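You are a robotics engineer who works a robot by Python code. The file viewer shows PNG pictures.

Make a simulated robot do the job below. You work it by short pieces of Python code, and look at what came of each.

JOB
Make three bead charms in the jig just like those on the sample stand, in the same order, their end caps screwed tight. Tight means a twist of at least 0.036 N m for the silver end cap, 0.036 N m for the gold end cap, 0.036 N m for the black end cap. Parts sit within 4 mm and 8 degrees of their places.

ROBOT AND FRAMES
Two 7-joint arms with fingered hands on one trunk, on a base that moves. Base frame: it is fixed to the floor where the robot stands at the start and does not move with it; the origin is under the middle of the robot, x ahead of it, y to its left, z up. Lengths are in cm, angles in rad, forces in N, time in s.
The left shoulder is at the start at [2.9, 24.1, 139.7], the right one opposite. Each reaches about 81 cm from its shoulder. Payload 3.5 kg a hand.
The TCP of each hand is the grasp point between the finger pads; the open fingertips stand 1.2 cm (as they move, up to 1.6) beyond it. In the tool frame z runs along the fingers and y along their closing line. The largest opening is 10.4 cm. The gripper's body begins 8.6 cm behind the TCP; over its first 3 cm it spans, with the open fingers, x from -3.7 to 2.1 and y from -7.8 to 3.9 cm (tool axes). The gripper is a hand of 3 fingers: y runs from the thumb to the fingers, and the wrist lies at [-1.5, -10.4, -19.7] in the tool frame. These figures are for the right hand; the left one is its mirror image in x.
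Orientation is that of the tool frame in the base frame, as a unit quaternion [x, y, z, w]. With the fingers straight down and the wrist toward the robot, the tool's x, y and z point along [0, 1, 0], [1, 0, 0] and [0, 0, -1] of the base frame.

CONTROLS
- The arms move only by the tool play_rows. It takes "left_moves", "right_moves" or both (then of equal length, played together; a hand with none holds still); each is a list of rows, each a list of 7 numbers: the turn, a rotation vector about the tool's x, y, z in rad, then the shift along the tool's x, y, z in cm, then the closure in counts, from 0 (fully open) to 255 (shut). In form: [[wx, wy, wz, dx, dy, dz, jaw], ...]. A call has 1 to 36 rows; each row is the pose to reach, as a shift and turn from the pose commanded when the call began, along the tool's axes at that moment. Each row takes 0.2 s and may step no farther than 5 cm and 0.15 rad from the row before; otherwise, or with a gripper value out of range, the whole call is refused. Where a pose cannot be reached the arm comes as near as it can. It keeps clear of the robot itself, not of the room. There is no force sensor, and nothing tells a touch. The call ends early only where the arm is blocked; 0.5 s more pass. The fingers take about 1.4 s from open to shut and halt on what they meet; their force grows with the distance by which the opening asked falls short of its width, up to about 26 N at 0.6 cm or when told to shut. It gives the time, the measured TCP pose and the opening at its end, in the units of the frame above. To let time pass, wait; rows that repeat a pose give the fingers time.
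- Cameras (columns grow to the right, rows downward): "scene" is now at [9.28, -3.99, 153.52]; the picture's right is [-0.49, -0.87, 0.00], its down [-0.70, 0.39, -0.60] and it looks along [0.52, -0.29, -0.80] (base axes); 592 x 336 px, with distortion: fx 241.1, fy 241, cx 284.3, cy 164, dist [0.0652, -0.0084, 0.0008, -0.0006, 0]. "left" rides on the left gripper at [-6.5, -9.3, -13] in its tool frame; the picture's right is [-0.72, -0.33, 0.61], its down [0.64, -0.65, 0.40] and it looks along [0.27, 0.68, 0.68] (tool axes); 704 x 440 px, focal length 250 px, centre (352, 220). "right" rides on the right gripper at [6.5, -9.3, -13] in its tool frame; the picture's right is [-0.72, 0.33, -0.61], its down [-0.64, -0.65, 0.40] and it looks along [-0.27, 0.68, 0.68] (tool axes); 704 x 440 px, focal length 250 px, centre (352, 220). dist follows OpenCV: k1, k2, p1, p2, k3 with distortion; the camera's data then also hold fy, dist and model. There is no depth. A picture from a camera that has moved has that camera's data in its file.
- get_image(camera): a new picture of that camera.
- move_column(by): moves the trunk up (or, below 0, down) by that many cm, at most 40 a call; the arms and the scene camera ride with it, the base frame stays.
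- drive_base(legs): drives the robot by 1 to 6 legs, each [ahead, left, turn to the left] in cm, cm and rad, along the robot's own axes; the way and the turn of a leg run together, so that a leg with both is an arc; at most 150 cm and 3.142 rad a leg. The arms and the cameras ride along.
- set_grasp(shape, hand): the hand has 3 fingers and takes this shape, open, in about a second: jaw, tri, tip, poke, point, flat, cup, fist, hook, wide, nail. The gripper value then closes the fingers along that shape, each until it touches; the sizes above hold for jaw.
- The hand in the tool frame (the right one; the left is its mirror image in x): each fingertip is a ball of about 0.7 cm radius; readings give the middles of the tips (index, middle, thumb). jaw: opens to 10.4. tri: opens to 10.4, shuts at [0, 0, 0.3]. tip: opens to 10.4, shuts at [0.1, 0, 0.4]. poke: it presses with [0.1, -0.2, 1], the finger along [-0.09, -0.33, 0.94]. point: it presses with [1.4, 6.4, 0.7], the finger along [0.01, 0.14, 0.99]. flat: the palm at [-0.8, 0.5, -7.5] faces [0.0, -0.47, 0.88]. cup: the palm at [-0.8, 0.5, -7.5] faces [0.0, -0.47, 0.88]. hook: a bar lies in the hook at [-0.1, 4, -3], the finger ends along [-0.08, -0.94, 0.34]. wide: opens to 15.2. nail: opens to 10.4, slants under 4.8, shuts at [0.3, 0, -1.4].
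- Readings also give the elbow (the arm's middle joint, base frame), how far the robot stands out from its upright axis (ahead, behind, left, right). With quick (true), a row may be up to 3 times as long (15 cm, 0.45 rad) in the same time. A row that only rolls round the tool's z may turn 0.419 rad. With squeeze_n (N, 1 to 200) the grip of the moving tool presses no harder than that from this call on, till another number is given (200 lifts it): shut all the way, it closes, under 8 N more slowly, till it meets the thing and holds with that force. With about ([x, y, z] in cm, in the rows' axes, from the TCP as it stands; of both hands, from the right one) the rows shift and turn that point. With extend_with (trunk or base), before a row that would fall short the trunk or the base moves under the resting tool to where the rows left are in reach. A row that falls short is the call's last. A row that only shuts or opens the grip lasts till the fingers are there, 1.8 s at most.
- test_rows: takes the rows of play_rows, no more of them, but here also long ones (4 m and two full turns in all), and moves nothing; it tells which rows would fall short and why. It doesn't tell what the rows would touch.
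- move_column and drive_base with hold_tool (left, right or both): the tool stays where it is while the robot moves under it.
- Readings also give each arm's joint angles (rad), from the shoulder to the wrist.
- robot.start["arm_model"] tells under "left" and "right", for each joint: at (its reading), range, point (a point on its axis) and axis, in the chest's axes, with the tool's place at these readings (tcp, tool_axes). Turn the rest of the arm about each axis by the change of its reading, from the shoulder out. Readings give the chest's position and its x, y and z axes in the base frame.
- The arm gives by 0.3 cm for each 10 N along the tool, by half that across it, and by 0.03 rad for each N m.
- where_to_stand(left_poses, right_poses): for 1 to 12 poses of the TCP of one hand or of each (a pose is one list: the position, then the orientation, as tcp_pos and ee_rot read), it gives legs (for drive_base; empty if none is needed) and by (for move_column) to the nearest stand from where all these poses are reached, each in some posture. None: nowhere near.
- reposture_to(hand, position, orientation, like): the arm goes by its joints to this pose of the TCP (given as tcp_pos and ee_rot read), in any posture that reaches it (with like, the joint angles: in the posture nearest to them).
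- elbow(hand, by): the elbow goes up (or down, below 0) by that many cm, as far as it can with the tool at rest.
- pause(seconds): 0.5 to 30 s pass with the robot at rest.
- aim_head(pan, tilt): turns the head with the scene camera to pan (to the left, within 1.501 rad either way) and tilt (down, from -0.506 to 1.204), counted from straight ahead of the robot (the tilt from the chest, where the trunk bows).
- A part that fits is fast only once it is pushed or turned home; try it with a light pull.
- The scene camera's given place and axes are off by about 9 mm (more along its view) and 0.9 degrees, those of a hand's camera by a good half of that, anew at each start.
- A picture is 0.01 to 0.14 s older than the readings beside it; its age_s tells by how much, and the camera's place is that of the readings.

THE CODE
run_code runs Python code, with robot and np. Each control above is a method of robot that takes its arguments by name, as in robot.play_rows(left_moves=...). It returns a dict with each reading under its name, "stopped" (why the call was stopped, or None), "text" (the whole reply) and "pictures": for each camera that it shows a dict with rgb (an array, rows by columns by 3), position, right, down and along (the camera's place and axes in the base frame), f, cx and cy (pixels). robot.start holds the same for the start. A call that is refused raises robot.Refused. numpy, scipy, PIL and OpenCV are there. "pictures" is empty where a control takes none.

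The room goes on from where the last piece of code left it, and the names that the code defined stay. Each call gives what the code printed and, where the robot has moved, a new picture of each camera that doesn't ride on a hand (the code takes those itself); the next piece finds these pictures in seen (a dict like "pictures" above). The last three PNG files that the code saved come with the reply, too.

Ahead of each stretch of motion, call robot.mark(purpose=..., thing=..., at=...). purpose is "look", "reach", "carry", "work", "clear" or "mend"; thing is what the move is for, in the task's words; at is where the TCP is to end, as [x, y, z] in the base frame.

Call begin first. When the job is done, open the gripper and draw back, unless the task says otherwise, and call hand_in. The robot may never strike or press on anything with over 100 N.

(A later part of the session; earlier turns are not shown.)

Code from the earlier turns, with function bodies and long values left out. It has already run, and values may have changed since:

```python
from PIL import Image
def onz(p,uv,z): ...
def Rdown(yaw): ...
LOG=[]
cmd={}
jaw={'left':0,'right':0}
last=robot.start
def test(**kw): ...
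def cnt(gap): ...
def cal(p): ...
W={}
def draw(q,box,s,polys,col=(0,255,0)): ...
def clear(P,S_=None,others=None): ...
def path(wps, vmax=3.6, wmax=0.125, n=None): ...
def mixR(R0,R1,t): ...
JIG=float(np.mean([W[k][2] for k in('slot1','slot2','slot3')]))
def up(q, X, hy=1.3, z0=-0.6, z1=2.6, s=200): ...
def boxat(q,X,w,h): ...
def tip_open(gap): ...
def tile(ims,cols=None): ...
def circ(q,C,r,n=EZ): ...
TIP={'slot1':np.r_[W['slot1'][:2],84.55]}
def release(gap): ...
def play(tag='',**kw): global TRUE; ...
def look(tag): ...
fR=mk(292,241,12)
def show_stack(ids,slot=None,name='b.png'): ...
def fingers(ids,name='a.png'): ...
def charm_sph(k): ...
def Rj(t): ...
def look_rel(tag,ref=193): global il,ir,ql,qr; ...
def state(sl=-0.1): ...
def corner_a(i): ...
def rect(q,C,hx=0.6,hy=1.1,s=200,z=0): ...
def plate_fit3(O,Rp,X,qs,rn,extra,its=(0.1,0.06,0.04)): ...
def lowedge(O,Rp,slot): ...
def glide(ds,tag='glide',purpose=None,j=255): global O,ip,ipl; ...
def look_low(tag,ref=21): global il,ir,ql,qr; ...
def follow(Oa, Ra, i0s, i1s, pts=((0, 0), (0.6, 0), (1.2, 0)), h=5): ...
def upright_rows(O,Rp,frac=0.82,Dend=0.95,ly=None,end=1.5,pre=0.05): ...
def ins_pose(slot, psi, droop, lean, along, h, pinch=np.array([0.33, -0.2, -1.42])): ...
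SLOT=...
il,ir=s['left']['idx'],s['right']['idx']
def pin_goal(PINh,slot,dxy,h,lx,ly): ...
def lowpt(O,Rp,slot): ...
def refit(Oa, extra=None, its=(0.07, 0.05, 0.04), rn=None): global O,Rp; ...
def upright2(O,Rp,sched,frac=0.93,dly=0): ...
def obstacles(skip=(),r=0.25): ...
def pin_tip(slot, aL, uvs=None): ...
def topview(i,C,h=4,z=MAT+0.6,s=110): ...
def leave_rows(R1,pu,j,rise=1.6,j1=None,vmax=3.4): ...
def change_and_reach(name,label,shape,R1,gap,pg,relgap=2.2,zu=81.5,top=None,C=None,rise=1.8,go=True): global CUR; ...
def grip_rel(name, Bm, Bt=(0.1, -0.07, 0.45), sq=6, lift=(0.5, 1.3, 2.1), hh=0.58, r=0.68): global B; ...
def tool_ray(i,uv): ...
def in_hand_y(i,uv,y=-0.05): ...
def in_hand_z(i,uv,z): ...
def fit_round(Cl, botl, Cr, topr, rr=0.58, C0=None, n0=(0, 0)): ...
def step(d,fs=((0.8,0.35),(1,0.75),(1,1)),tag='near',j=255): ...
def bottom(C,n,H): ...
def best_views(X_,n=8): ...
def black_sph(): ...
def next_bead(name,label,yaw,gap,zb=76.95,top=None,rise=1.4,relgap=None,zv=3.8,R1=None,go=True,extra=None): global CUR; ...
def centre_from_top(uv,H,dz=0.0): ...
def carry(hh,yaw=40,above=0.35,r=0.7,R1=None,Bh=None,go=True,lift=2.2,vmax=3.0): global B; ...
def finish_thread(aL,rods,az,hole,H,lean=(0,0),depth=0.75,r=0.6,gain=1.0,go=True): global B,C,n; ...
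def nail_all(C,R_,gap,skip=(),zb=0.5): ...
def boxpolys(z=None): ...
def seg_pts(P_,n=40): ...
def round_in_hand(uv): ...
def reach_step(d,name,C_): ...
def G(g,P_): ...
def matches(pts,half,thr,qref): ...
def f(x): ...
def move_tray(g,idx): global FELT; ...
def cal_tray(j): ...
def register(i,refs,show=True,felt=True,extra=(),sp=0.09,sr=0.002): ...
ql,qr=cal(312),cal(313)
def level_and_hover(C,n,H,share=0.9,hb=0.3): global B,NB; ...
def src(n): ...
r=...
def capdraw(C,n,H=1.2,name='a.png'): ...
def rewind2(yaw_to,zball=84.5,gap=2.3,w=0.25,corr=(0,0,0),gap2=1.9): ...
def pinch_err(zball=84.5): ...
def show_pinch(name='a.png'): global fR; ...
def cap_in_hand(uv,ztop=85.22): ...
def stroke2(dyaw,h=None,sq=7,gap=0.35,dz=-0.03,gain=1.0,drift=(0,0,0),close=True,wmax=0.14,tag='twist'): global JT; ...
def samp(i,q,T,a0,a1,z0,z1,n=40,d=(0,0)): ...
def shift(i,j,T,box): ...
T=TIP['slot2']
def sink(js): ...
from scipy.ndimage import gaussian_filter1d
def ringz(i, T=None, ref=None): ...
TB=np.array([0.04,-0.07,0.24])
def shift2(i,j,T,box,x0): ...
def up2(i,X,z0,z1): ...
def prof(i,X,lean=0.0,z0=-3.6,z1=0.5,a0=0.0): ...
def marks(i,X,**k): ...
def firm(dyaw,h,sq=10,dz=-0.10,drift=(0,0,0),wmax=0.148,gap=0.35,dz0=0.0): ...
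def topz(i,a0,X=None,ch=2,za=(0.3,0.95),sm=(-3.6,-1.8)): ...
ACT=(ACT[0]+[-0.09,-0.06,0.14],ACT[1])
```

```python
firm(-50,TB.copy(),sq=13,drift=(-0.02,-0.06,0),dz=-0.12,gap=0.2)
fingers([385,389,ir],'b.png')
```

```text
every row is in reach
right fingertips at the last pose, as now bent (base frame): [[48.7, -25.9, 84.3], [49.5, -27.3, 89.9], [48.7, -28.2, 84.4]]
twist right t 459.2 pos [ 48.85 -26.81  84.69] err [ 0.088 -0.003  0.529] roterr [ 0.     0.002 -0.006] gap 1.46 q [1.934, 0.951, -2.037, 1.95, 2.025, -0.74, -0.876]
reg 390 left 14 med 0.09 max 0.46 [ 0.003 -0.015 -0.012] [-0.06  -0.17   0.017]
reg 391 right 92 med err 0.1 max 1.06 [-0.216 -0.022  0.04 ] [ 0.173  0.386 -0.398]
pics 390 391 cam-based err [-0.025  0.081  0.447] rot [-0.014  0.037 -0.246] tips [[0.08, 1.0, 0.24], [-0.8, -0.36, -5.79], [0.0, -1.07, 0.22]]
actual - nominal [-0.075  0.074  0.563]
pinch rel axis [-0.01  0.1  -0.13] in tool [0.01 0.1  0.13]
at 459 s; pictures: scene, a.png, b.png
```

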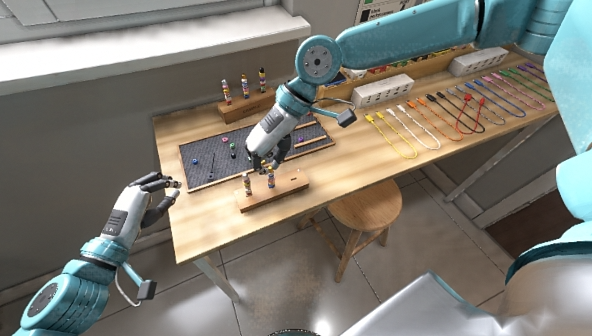

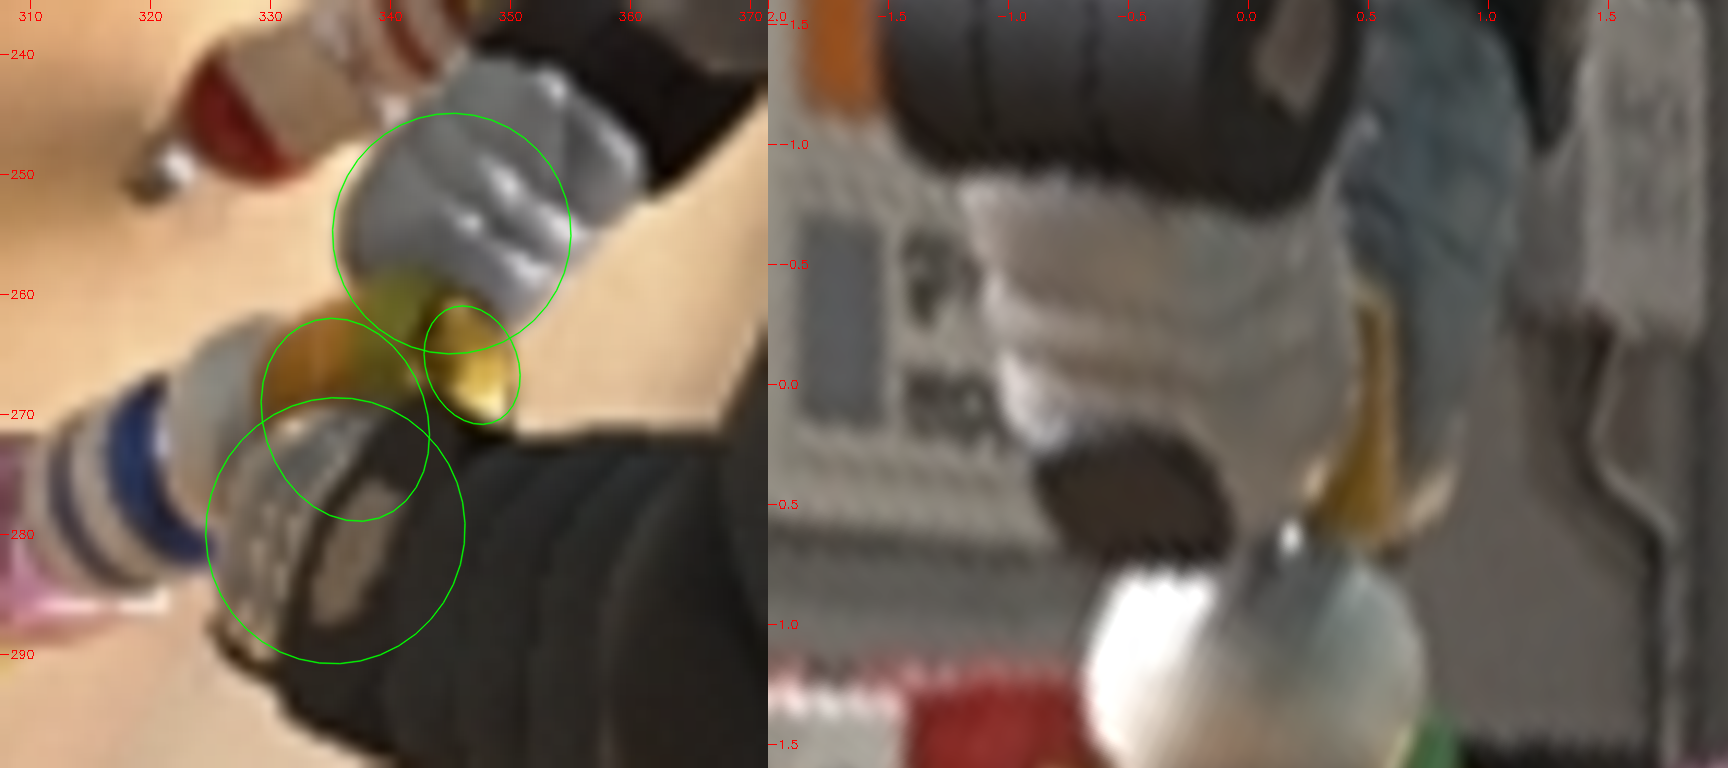

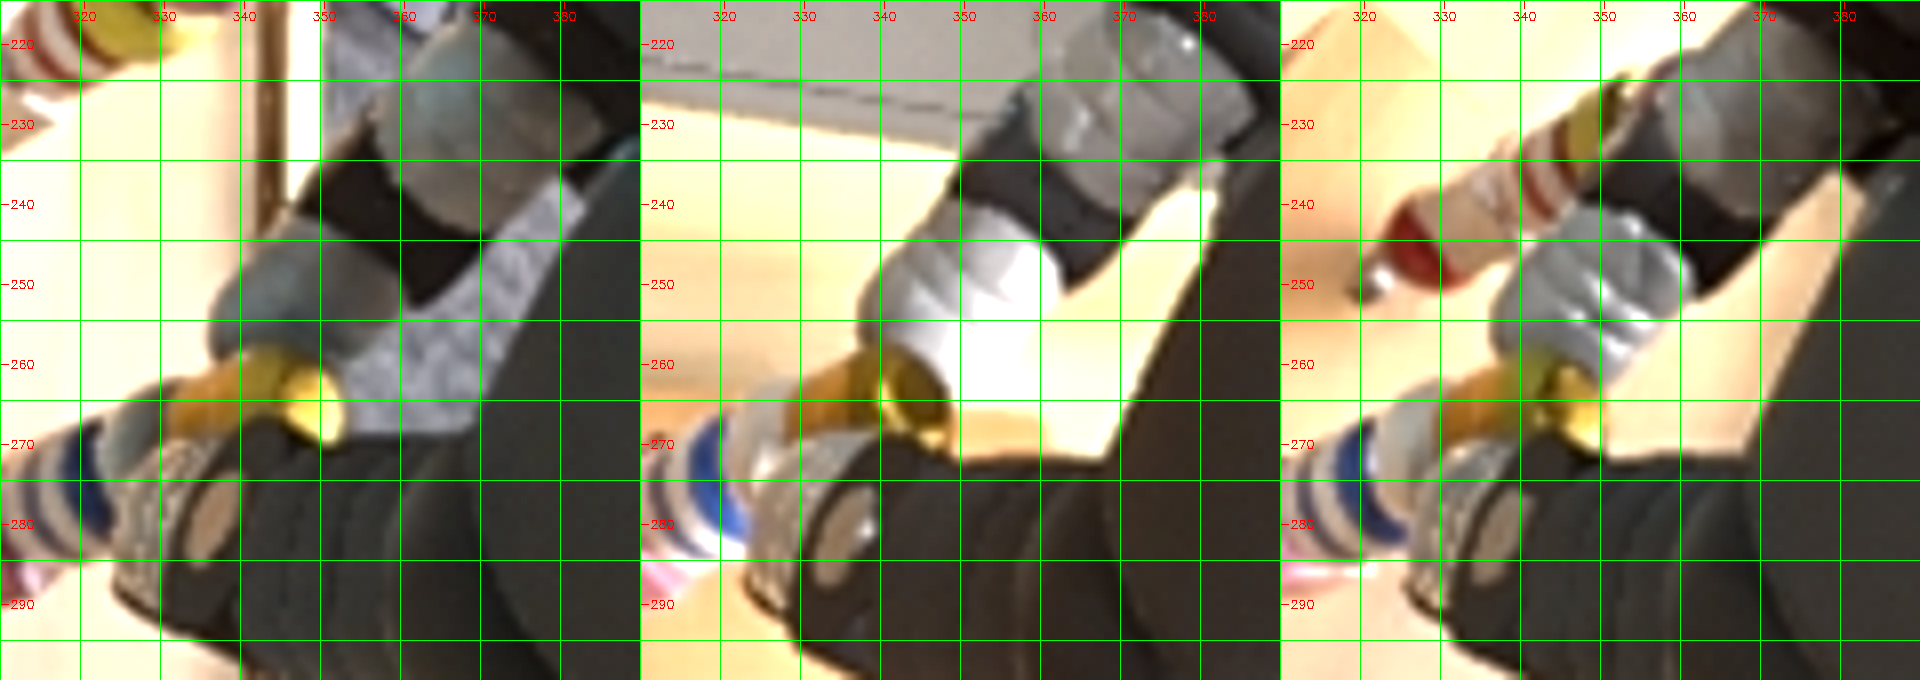

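```python
T1=TIP['slot1']
ims=[up(ql,T1,hy=1.0,z0=-2.2,z1=1.0,s=200)]
for i in(373,387,381):
    q=cal(i);ims.append(draw(q,boxat(q,T1,40,64),10,[circ(q,T1+[0,0,0.66],0.33),circ(q,T1+[0,0,-0.55],0.59)]))
Image.fromarray(np.hstack([v[:640] for v in ims])).save('a.png')
Image.fromarray(tile([up(cal(235),W['s1top'],hy=1.0,z0=-7.4,z1=0.7,s=160),up(cal(103),W['s1top'],hy=1.0,z0=-7.4,z1=0.7,s=160),up(cal(13),W['s1top'],hy=1.0,z0=-7.4,z1=0.7,s=160),up(ql,T1,hy=1.0,z0=-7.3,z1=0.8,s=160),up(cal(386),T1,hy=1.0,z0=-7.3,z1=0.8,s=160)],5)).save('b.png')
```

```text
at 459 s; pictures: a.png, b.png
```

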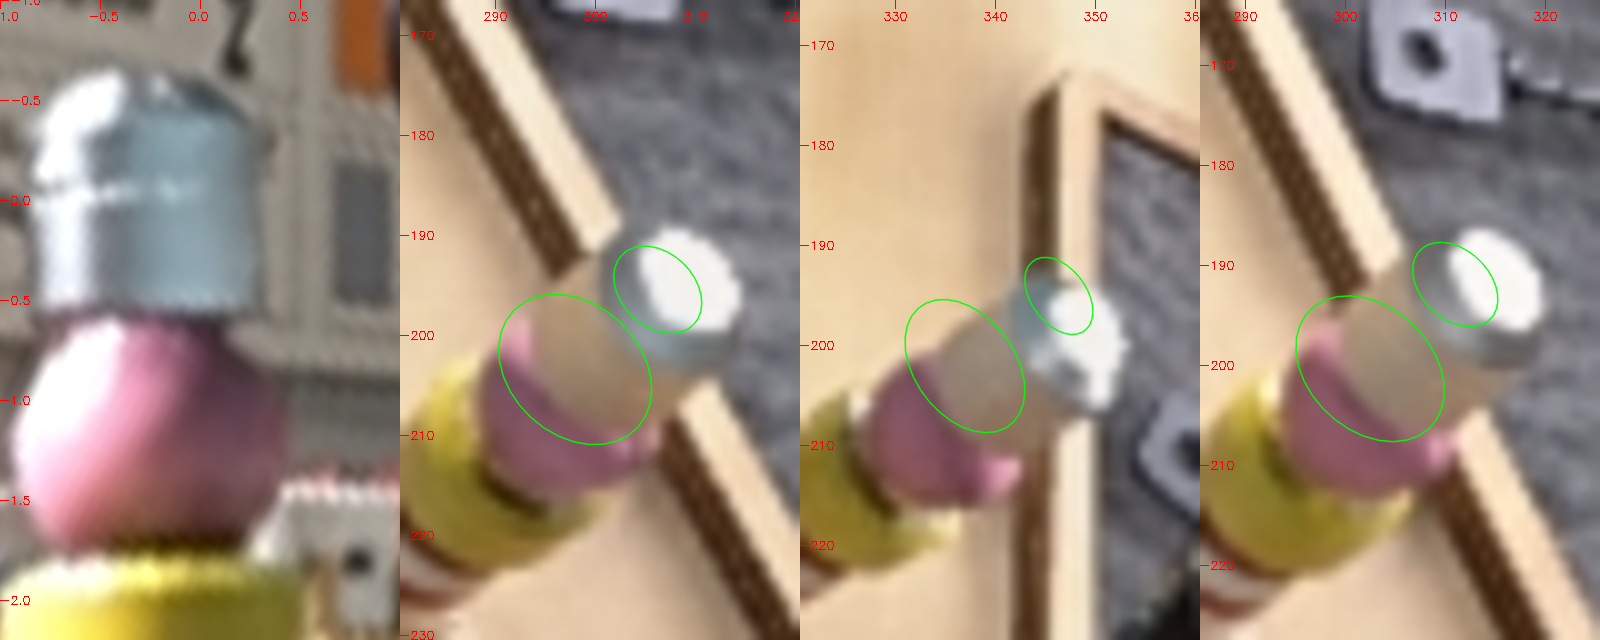

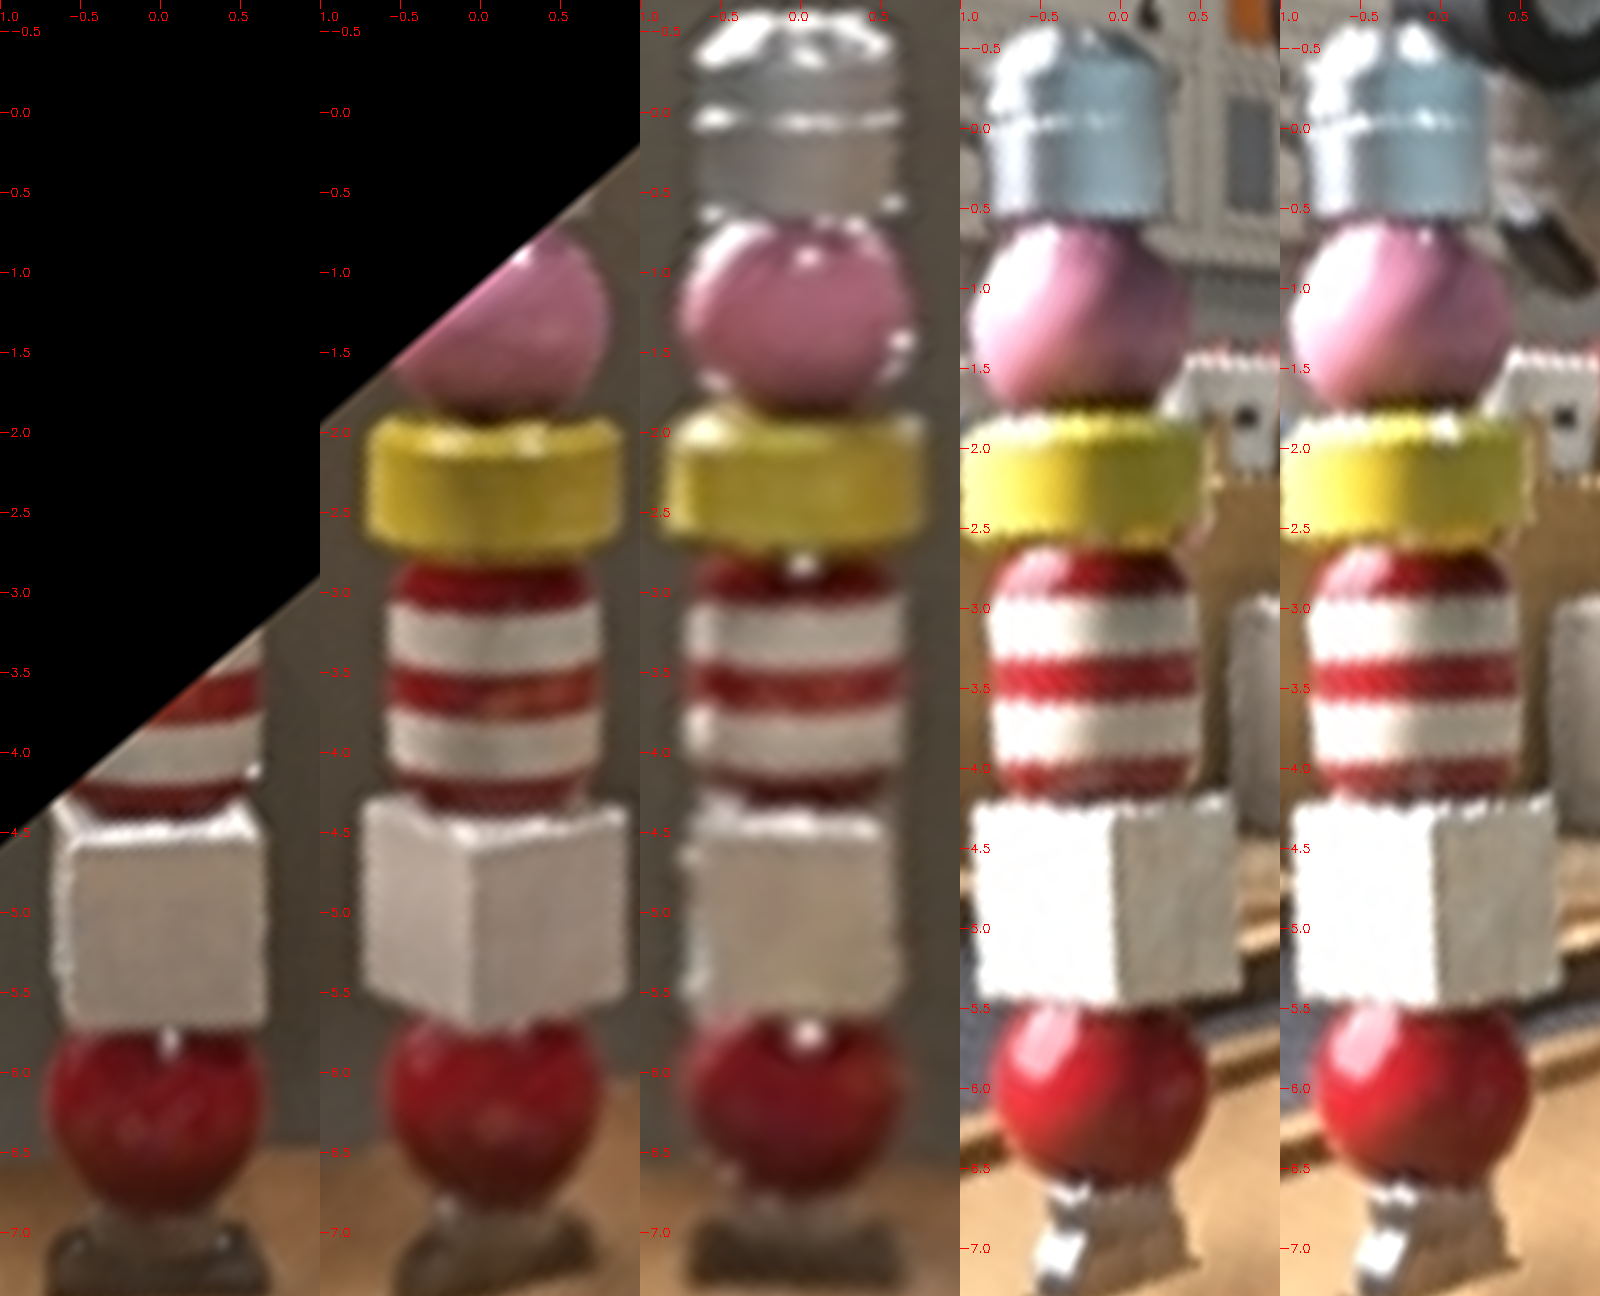

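```python
def marks2(i,X,dz=0.0,ch=1,a0=0.0,lean=None,rr=(-0.25,0.25),quiet=False):
    z,p=prof(i,X,lean=a0/8 if lean is None else lean,a0=a0,z0=-3.6+dz,z1=0.6);d=np.gradient(gaussian_filter1d(p[:,ch],6));out=[]
    for lo,hi,sg in((-3.5,-2.95,1),(-3.1,-2.6,-1),(-2.8,-2.3,1),(-2.45,-1.95,-1)):
        m=(z>lo+dz)&(z<hi+dz);w=np.clip(sg*d[m]-0.3*(sg*d[m]).max(),0,None);out.append((z[m]*w).sum()/w.sum())
    s=p.sum(1);e=s-gaussian_filter1d(s,25);m=(z>rr[0])&(z<rr[1]);w=np.clip(e[m]-0.4*e[m].max(),0,None);ring=(z[m]*w).sum()/w.sum()
    print(i,np.round(out,3),'span',round(out[3]-out[0],3),'ring',round(ring,3),'ring - stripe middle',round(ring-np.mean(out),3),'scaled',round((ring-np.mean(out))*0.985/(out[3]-out[0]),3))
for i in(13,15,231,11,17): marks2(i,W['s1top'],dz=-0.8)
for i,a in((130,0.1),(134,0.05),(138,0.1),(380,-0.28),(386,-0.28),(388,-0.28),(390,-0.28)): marks2(i,T1,dz=-0.8,a0=a)
Xs=[onz(cal(373),[309.2,194.5],85.2),onz(cal(381),[315.2,191.6],85.2),onz(cal(387),[349,198.7],85.2)];print(np.round(Xs-T1,2))
```

```text
13 [-4.019 -3.65  -3.374 -2.993] span 1.026 ring -0.026 ring - stripe middle 3.483 scaled 3.345
15 [-3.996 -3.626 -3.349 -2.978] span 1.018 ring -0.015 ring - stripe middle 3.472 scaled 3.359
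231 [-4.1   -3.741 -3.462 -3.09 ] span 1.01 ring -0.092 ring - stripe middle 3.506 scaled 3.42
11 [-4.032 -3.685 -3.423 -3.022] span 1.01 ring -0.06 ring - stripe middle 3.481 scaled 3.394
17 [-4.061 -3.694 -3.427 -3.036] span 1.025 ring -0.075 ring - stripe middle 3.48 scaled 3.343
130 [-3.907 -3.557 -3.271 -2.922] span 0.986 ring 0.051 ring - stripe middle 3.465 scaled 3.463
134 [-3.922 -3.574 -3.285 -2.93 ] span 0.992 ring 0.029 ring - stripe middle 3.457 scaled 3.433
138 [-3.933 -3.584 -3.297 -2.945] span 0.988 ring 0.014 ring - stripe middle 3.453 scaled 3.442
380 [-3.891 -3.537 -3.268 -2.916] span 0.975 ring -0.007 ring - stripe middle 3.396 scaled 3.429
386 [-3.898 -3.543 -3.275 -2.922] span 0.977 ring -0.016 ring - stripe middle 3.394 scaled 3.422
388 [-3.883 -3.531 -3.263 -2.907] span 0.976 ring 0.001 ring - stripe middle 3.398 scaled 3.43
390 [-3.893 -3.549 -3.273 -2.915] span 0.977 ring -0.02 ring - stripe middle 3.387 scaled 3.414
[[ 0.27 -0.03  0.65]
 [ 0.36 -0.07  0.65]
 [ 0.24 -0.24  0.65]]
at 459 s; pictures: none, as the robot has not moved
```

```python
DONE=['slot1','slot2'];p0,R0=cmd['right'];j=cnt(2.3)
def hop(target,yaw,corr,gap=2.3,rise=2.1):
    p0,R0=cmd['right'];j=cnt(gap);R1=Rdown(yaw);p1=p0+R0@TB+(target-(ACT[0]+ACT[1]@TB))+corr-R1@TB;d=p1-p0
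    w=[(p0,R0,j),(p0+[0,0,rise*0.75],mixR(R0,R1,0.12),j),(p0+d*0.2+[0,0,rise],mixR(R0,R1,0.35),j),(p0+d*0.85+[0,0,rise],mixR(R0,R1,0.85),j),(p1+[0,0,rise*0.75],R1,j)]
    P=path(w,vmax=2.0,wmax=0.12)+[(p1+[0,0,z],R1,j) for z in(0.8,0.25,0)]
    return P
Xs1=np.r_[T1[:2]+[0.28,-0.08],84.42]
P=hop(Xs1,138,(0.13,0.10,0.03))
off_=ACT[0]-p0
oth=np.vstack([charm_sph('slot2'),charm_sph('slot1')+[0.25,-0.08,0,0]])
print(clear([(p+off_,R_,j_) for p,R_,j_ in P],S_=tip_open(2.3),others=oth));r_=test(right=P)
```

```text
[[ 6.9  7.9  8.2  8.3  8.3  8.3  8.3  8.   7.8  7.   6.5  6.2]
 [15.4 15.7 15.3 14.7 14.1 13.5 13.  12.7 12.6 12.4 12.2 12.2]
 [ 0.3  0.7  0.6  0.6  1.   0.8  1.   0.9  0.9  0.6  0.4  0.4]]
every row is in reach
right fingertips at the last pose, as now bent (base frame): [[48.8, -21.1, 84.3], [50.4, -21.2, 90.5], [50.5, -22.3, 84.5]]
at 459 s; pictures: scene
```

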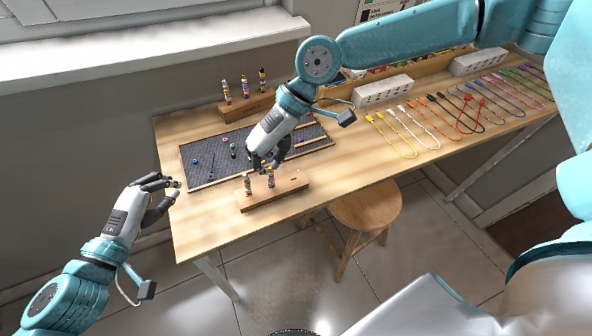

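```python
release(2.3);print(last['right_fingertips'])
assert last['right_fingertips'][0][1]-last['right_fingertips'][2][1]>3.2
CUR='silver end cap';SLOT='slot1'
robot.mark(purpose='reach',thing=CUR,at=[float(v) for v in P[-1][0]]);play('hop',right=P);look('at');pinch_err(84.42);show_pinch()
Image.fromarray(tile([up(ql,TIP[k]*[1,1,0]+[0,0,JIG],hy=1.3,z0=-0.4,z1=8.6,s=120) for k in('slot1','slot2')])).save('b.png')
```

```text
release right t 460.5 pos [ 48.79 -26.78  84.55] err [-0.007  0.006  0.392] roterr [-0.002  0.001  0.002] gap 2.06 q [1.932, 0.949, -2.039, 1.948, 2.025, -0.74, -0.88]
[[-0.06, 1.77, 0.4], [-0.84, -0.38, -5.24], [-0.04, -1.92, 0.37]]
hop right t 463.3 pos [ 49.7  -21.68  84.71] err [ 0.057 -0.212  0.47 ] roterr [ 0.001 -0.006 -0.006] gap 2.38 q [1.768, 0.559, -1.845, 1.508, 2.258, -1.283, -1.651]
reg 392 left 13 med 0.07 max 0.41 [-0.015 -0.001 -0.02 ] [-0.258  0.053 -0.001]
reg 393 right 61 med err 0.7 max 2.37 [-0.118 -0.166 -0.108] [ 0.468 -2.994 -0.198]
pics 392 393 cam-based err [ 0.053 -0.111  0.415] rot [-0.077 -0.295 -0.276] tips [[0.02, 1.91, 0.4], [-0.89, -0.35, -4.82], [0.01, -2.04, 0.36]]
actual - nominal [ 0.038 -0.097  0.528]
pinch rel axis [ 0.52 -0.15 -0.  ] in tool [-0.24 -0.49  0.01]
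at 463 s; pictures: scene, a.png, b.png
```

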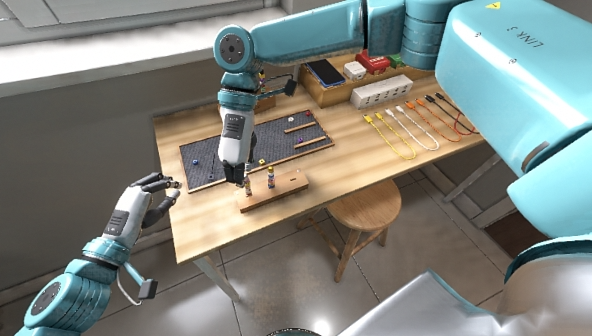

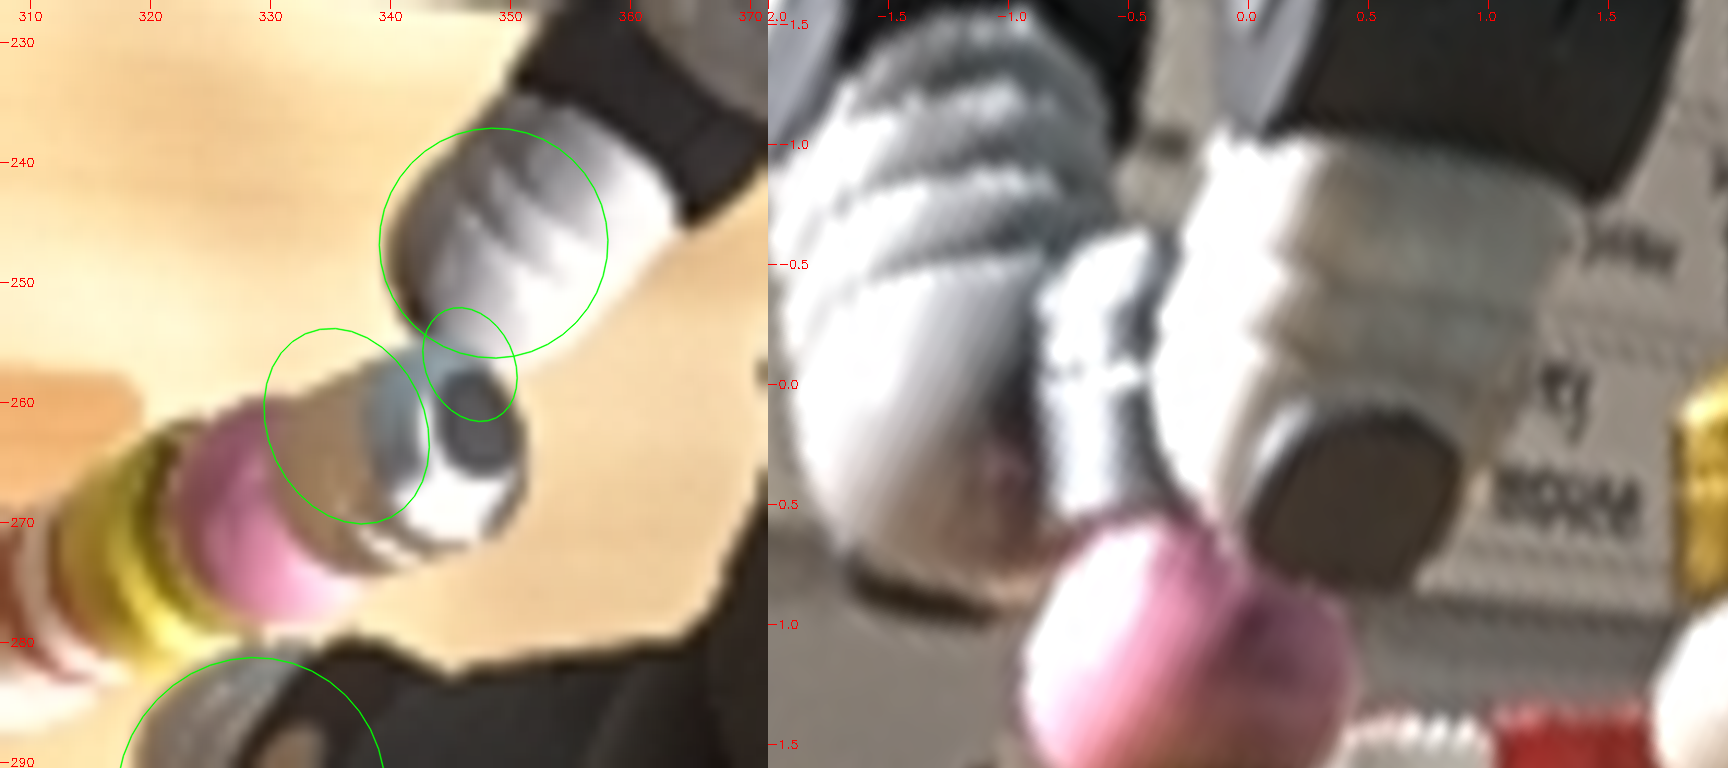

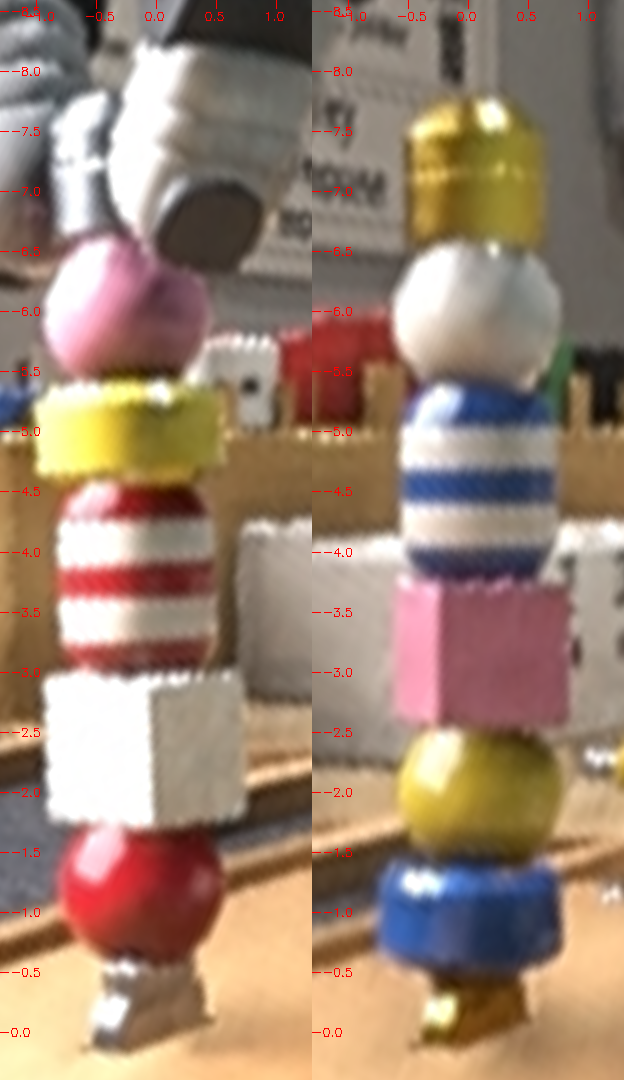

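```python
h=cap_in_hand(fR(479,422),85.17)
firm(-110,h,sq=8,drift=(-0.28,0.10,0),dz=-0.05,wmax=0.14)
```

```text
cap rel TIP [0.32 0.  ] in hand [0.07 0.18 0.24] want [ 0.04 -0.07  0.24]
every row is in reach
right fingertips at the last pose, as now bent (base frame): [[50.9, -20.6, 84.2], [49.3, -22.4, 89.4], [47.5, -22.4, 84.3]]
twist right t 467.8 pos [ 49.16 -21.43  84.55] err [-0.128 -0.1    0.369] roterr [-0.001  0.     0.003] gap 0.87 q [1.817, 0.799, -1.96, 2.285, 0.717, -1.019, 1.292]
reg 394 left 14 med 0.05 max 0.37 [-0.001  0.002  0.007] [-0.238  0.073 -0.043]
reg 395 right 51 med err 0.25 max 2.43 [-0.02  -0.071 -0.097] [0.474 1.468 7.376]
pics 394 395 cam-based err [-0.034 -0.054  0.357] rot [ 0.009 -0.096  0.038] tips [[0.1, 0.81, 0.35], [-0.99, -0.21, -5.93], [0.18, -1.31, 0.16]]
actual - nominal [-0.026 -0.073  0.463]
pinch rel axis [-0.02  0.12 -0.2 ] in tool [0.12 0.04 0.2 ]
at 468 s; pictures: scene, a.png
```

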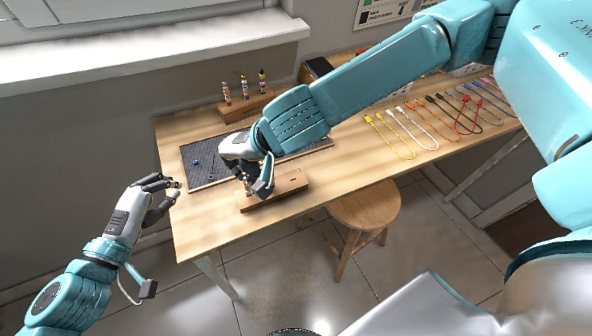

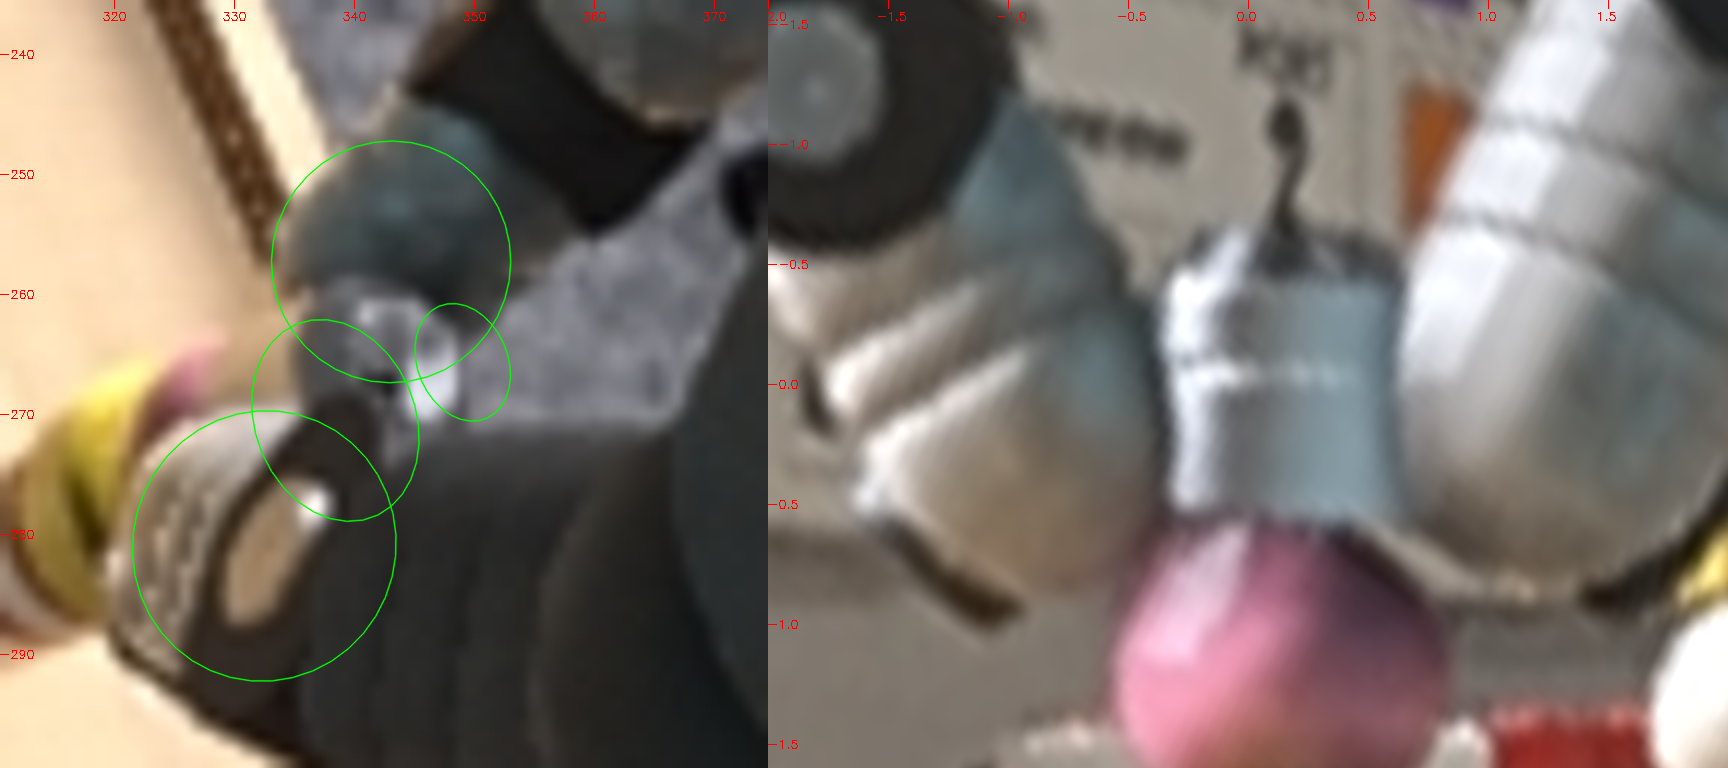

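```python
ACT=(ACT[0]+[0,0,0.05],ACT[1])
rewind2(140,zball=84.42,corr=(0.04,-0.08,0.0),gap2=2.3);show_pinch()
def sinks(ref,js,X,a0=0.0,dz=-0.8):
    for j in js:
        s=shift2(ref,j,X,(-0.55+a0*.6,0.5+a0*.6,-3.2+dz,-1.9+dz),(0,0));c=shift2(ref,j,X,(-0.55+a0,-0.12+a0,-0.4,0.6),(s[0]*1.8,s[1]));print(j,c.round(3),s.round(3),'rel',(c[1]-s[1]).round(3))
sinks(392,[il],T1,a0=-0.28);marks2(il,T1,dz=-0.8,a0=-0.1);marks2(394,T1,dz=-0.8,a0=0.15)
```

```text
every row is in reach
right fingertips at the last pose, as now bent (base frame): [[48.5, -21.2, 84.3], [50.0, -21.0, 90.6], [50.1, -22.6, 84.5]]
rewind right t 471.2 pos [ 49.3  -21.58  84.61] err [ 0.069 -0.129  0.371] roterr [0.003 0.007 0.005] gap 2.22 q [1.751, 0.552, -1.815, 1.511, 2.243, -1.323, -1.66]
reg 396 left 12 med 0.13 max 0.73 [-0.008 -0.003 -0.032] [-0.623 -0.144  0.18 ]
reg 397 right 54 med err 0.78 max 2.44 [-0.112 -0.132 -0.035] [-2.559 -0.971  4.013]
pics 396 397 cam-based err [-0.121  0.025  0.368] rot [0.065 0.401 0.067] tips [[-0.03, 1.8, 0.43], [-0.92, -0.4, -4.86], [-0.01, -1.9, 0.27]]
actual - nominal [-0.127  0.01   0.46 ]
pinch rel axis [-0.06  0.   -0.05] in tool [0.04 0.05 0.05]
396 [0.455 0.015] [ 0.275 -0.011] rel 0.027
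396 [-3.922 -3.56  -3.292 -2.929] span 0.993 ring -0.024 ring - stripe middle 3.402 scaled 3.376
394 [-3.941 -3.586 -3.312 -2.953] span 0.988 ring -0.015 ring - stripe middle 3.432 scaled 3.422
at 471 s; pictures: scene, a.png
```

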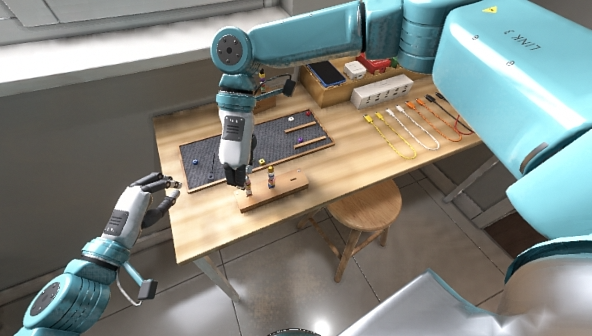

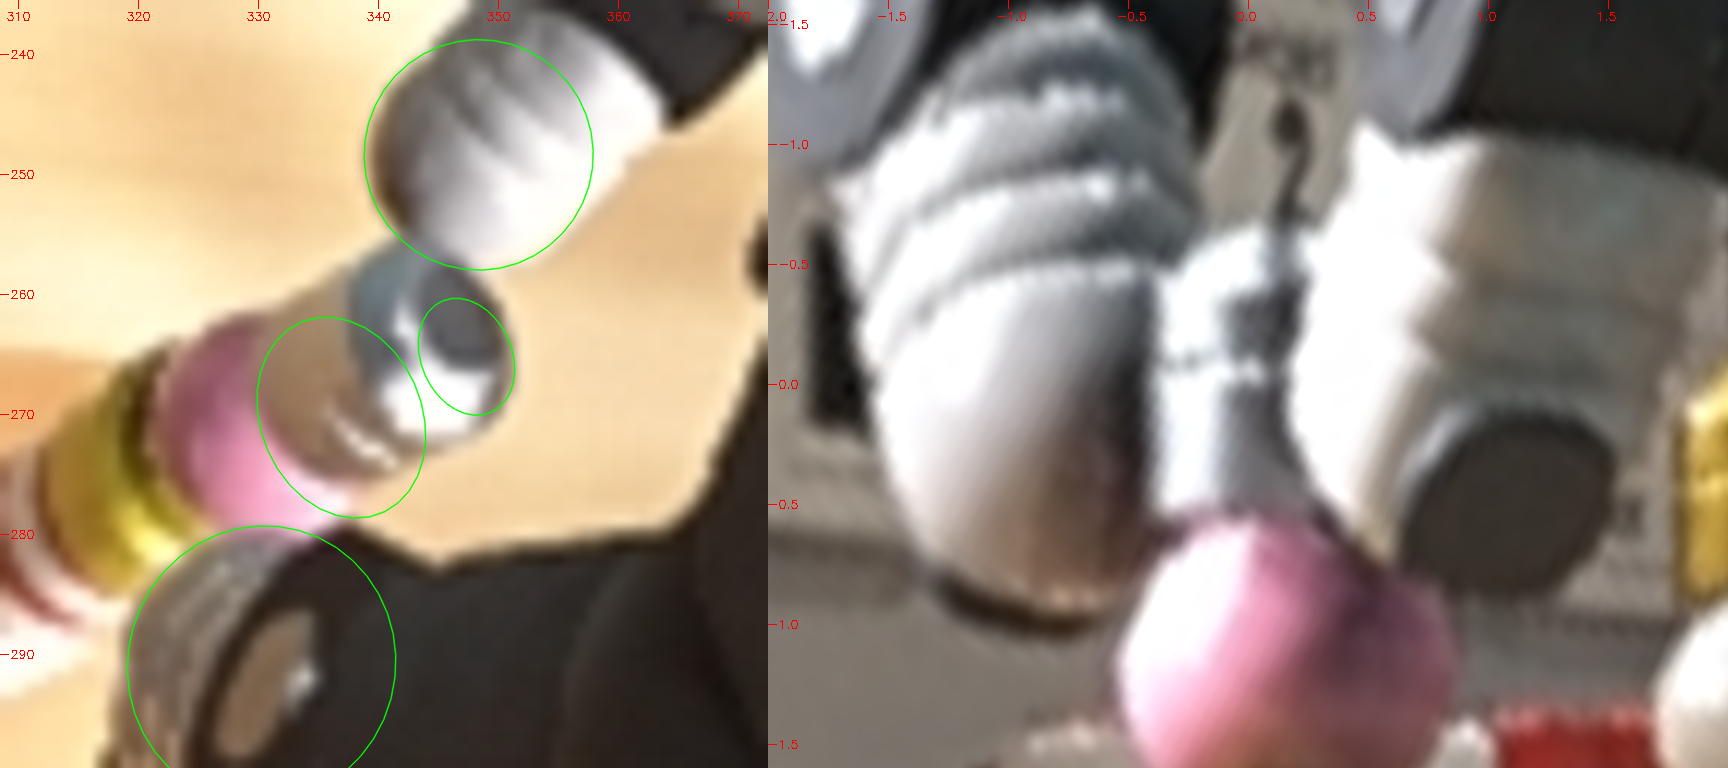

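```python
h=cap_in_hand(fR(465,320),85.16)
firm(-115,h,sq=8,drift=(-0.03,-0.02,0),dz=-0.03,wmax=0.14)
```

```text
cap rel TIP [-0.22  0.09] in hand [0.07 0.11 0.24] want [ 0.04 -0.07  0.24]
every row is in reach
right fingertips at the last pose, as now bent (base frame): [[50.8, -20.9, 84.3], [49.1, -22.6, 89.4], [47.3, -22.5, 84.3]]
twist right t 476.0 pos [ 49.08 -21.55  84.62] err [-0.049 -0.101  0.41 ] roterr [ 0.001 -0.006 -0.   ] gap 0.62 q [1.796, 0.813, -1.932, 2.313, 0.688, -1.065, 1.347]
reg 398 left 12 med 0.07 max 1.02 [-0.019 -0.006 -0.019] [-0.386 -0.297 -0.236]
reg 399 right 58 med err 0.46 max 3.69 [0.078 0.047 0.031] [ 1.071 -2.143  4.535]
pics 398 399 cam-based err [ 0.03  -0.059  0.482] rot [ 0.324 -0.246 -0.133] tips [[0.18, 0.5, 0.32], [-0.85, -0.39, -5.51], [0.1, -0.95, 0.23]]
actual - nominal [ 0.005 -0.057  0.574]
pinch rel axis [-0.12  0.01 -0.05] in tool [ 0.06 -0.1   0.05]
at 476 s; pictures: scene, a.png
```

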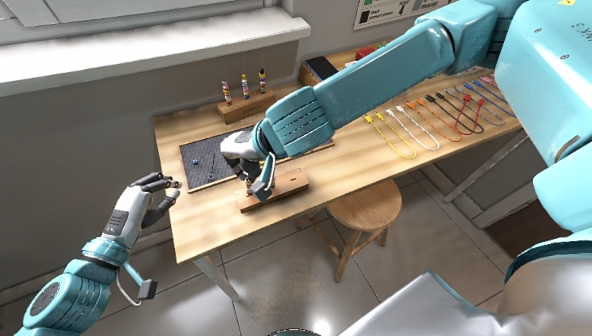

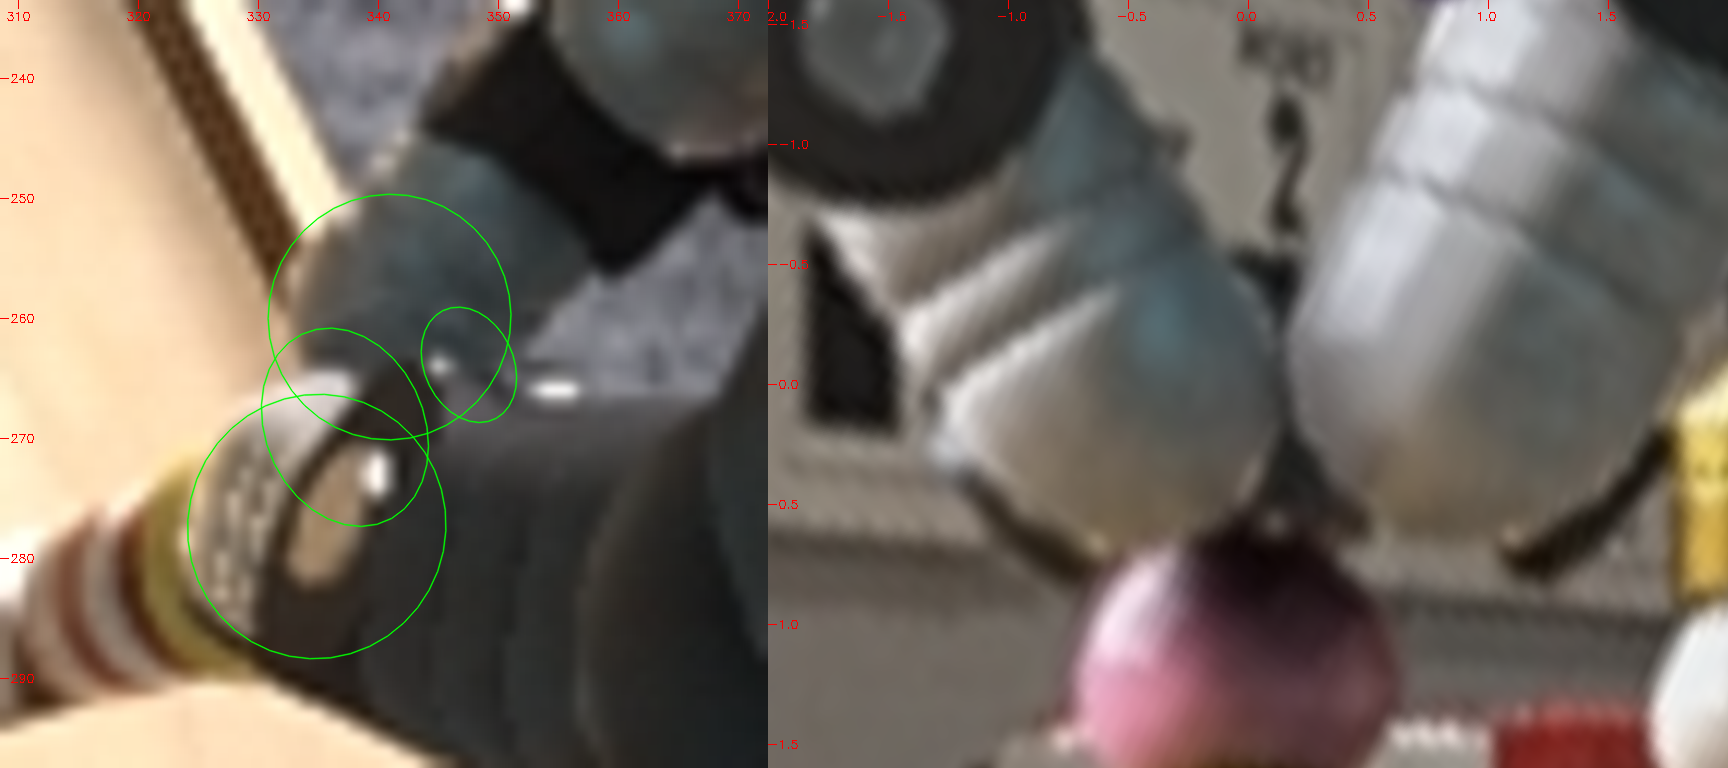

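```python
def open_look(gap=2.3):
    p0,R0=cmd['right'];robot.mark(purpose='work',thing=CUR,at=[float(v) for v in p0]);play('open',right=[(p0,R0,cnt(gap))]);look('open');show_pinch()
open_look();show_stack([392,396,398,il]);marks2(il,T1,dz=-0.8,a0=-0.2)
```

```text
open right t 477.5 pos [ 48.97 -21.59  84.67] err [-0.186 -0.127  0.437] roterr [-0.007  0.002  0.002] gap 2.36 q [1.798, 0.817, -1.934, 2.311, 0.691, -1.063, 1.34]
reg 400 left 14 med 0.06 max 0.33 [ 0.001 -0.007 -0.006] [-0.275 -0.029 -0.012]
reg 401 right 67 med err 0.25 max 2.38 [ 0.02  -0.01  -0.066] [ 0.864 -2.645  3.723]
pics 400 401 cam-based err [ 0.033 -0.229  0.432] rot [-0.076  0.071  0.101] tips [[0.02, 1.89, 0.38], [-0.83, -0.55, -4.93], [-0.01, -1.91, 0.29]]
actual - nominal [ 0.034 -0.24   0.547]
400 [-3.888 -3.536 -3.261 -2.905] span 0.983 ring 0.209 ring - stripe middle 3.607 scaled 3.616
at 478 s; pictures: scene, a.png, b.png
```

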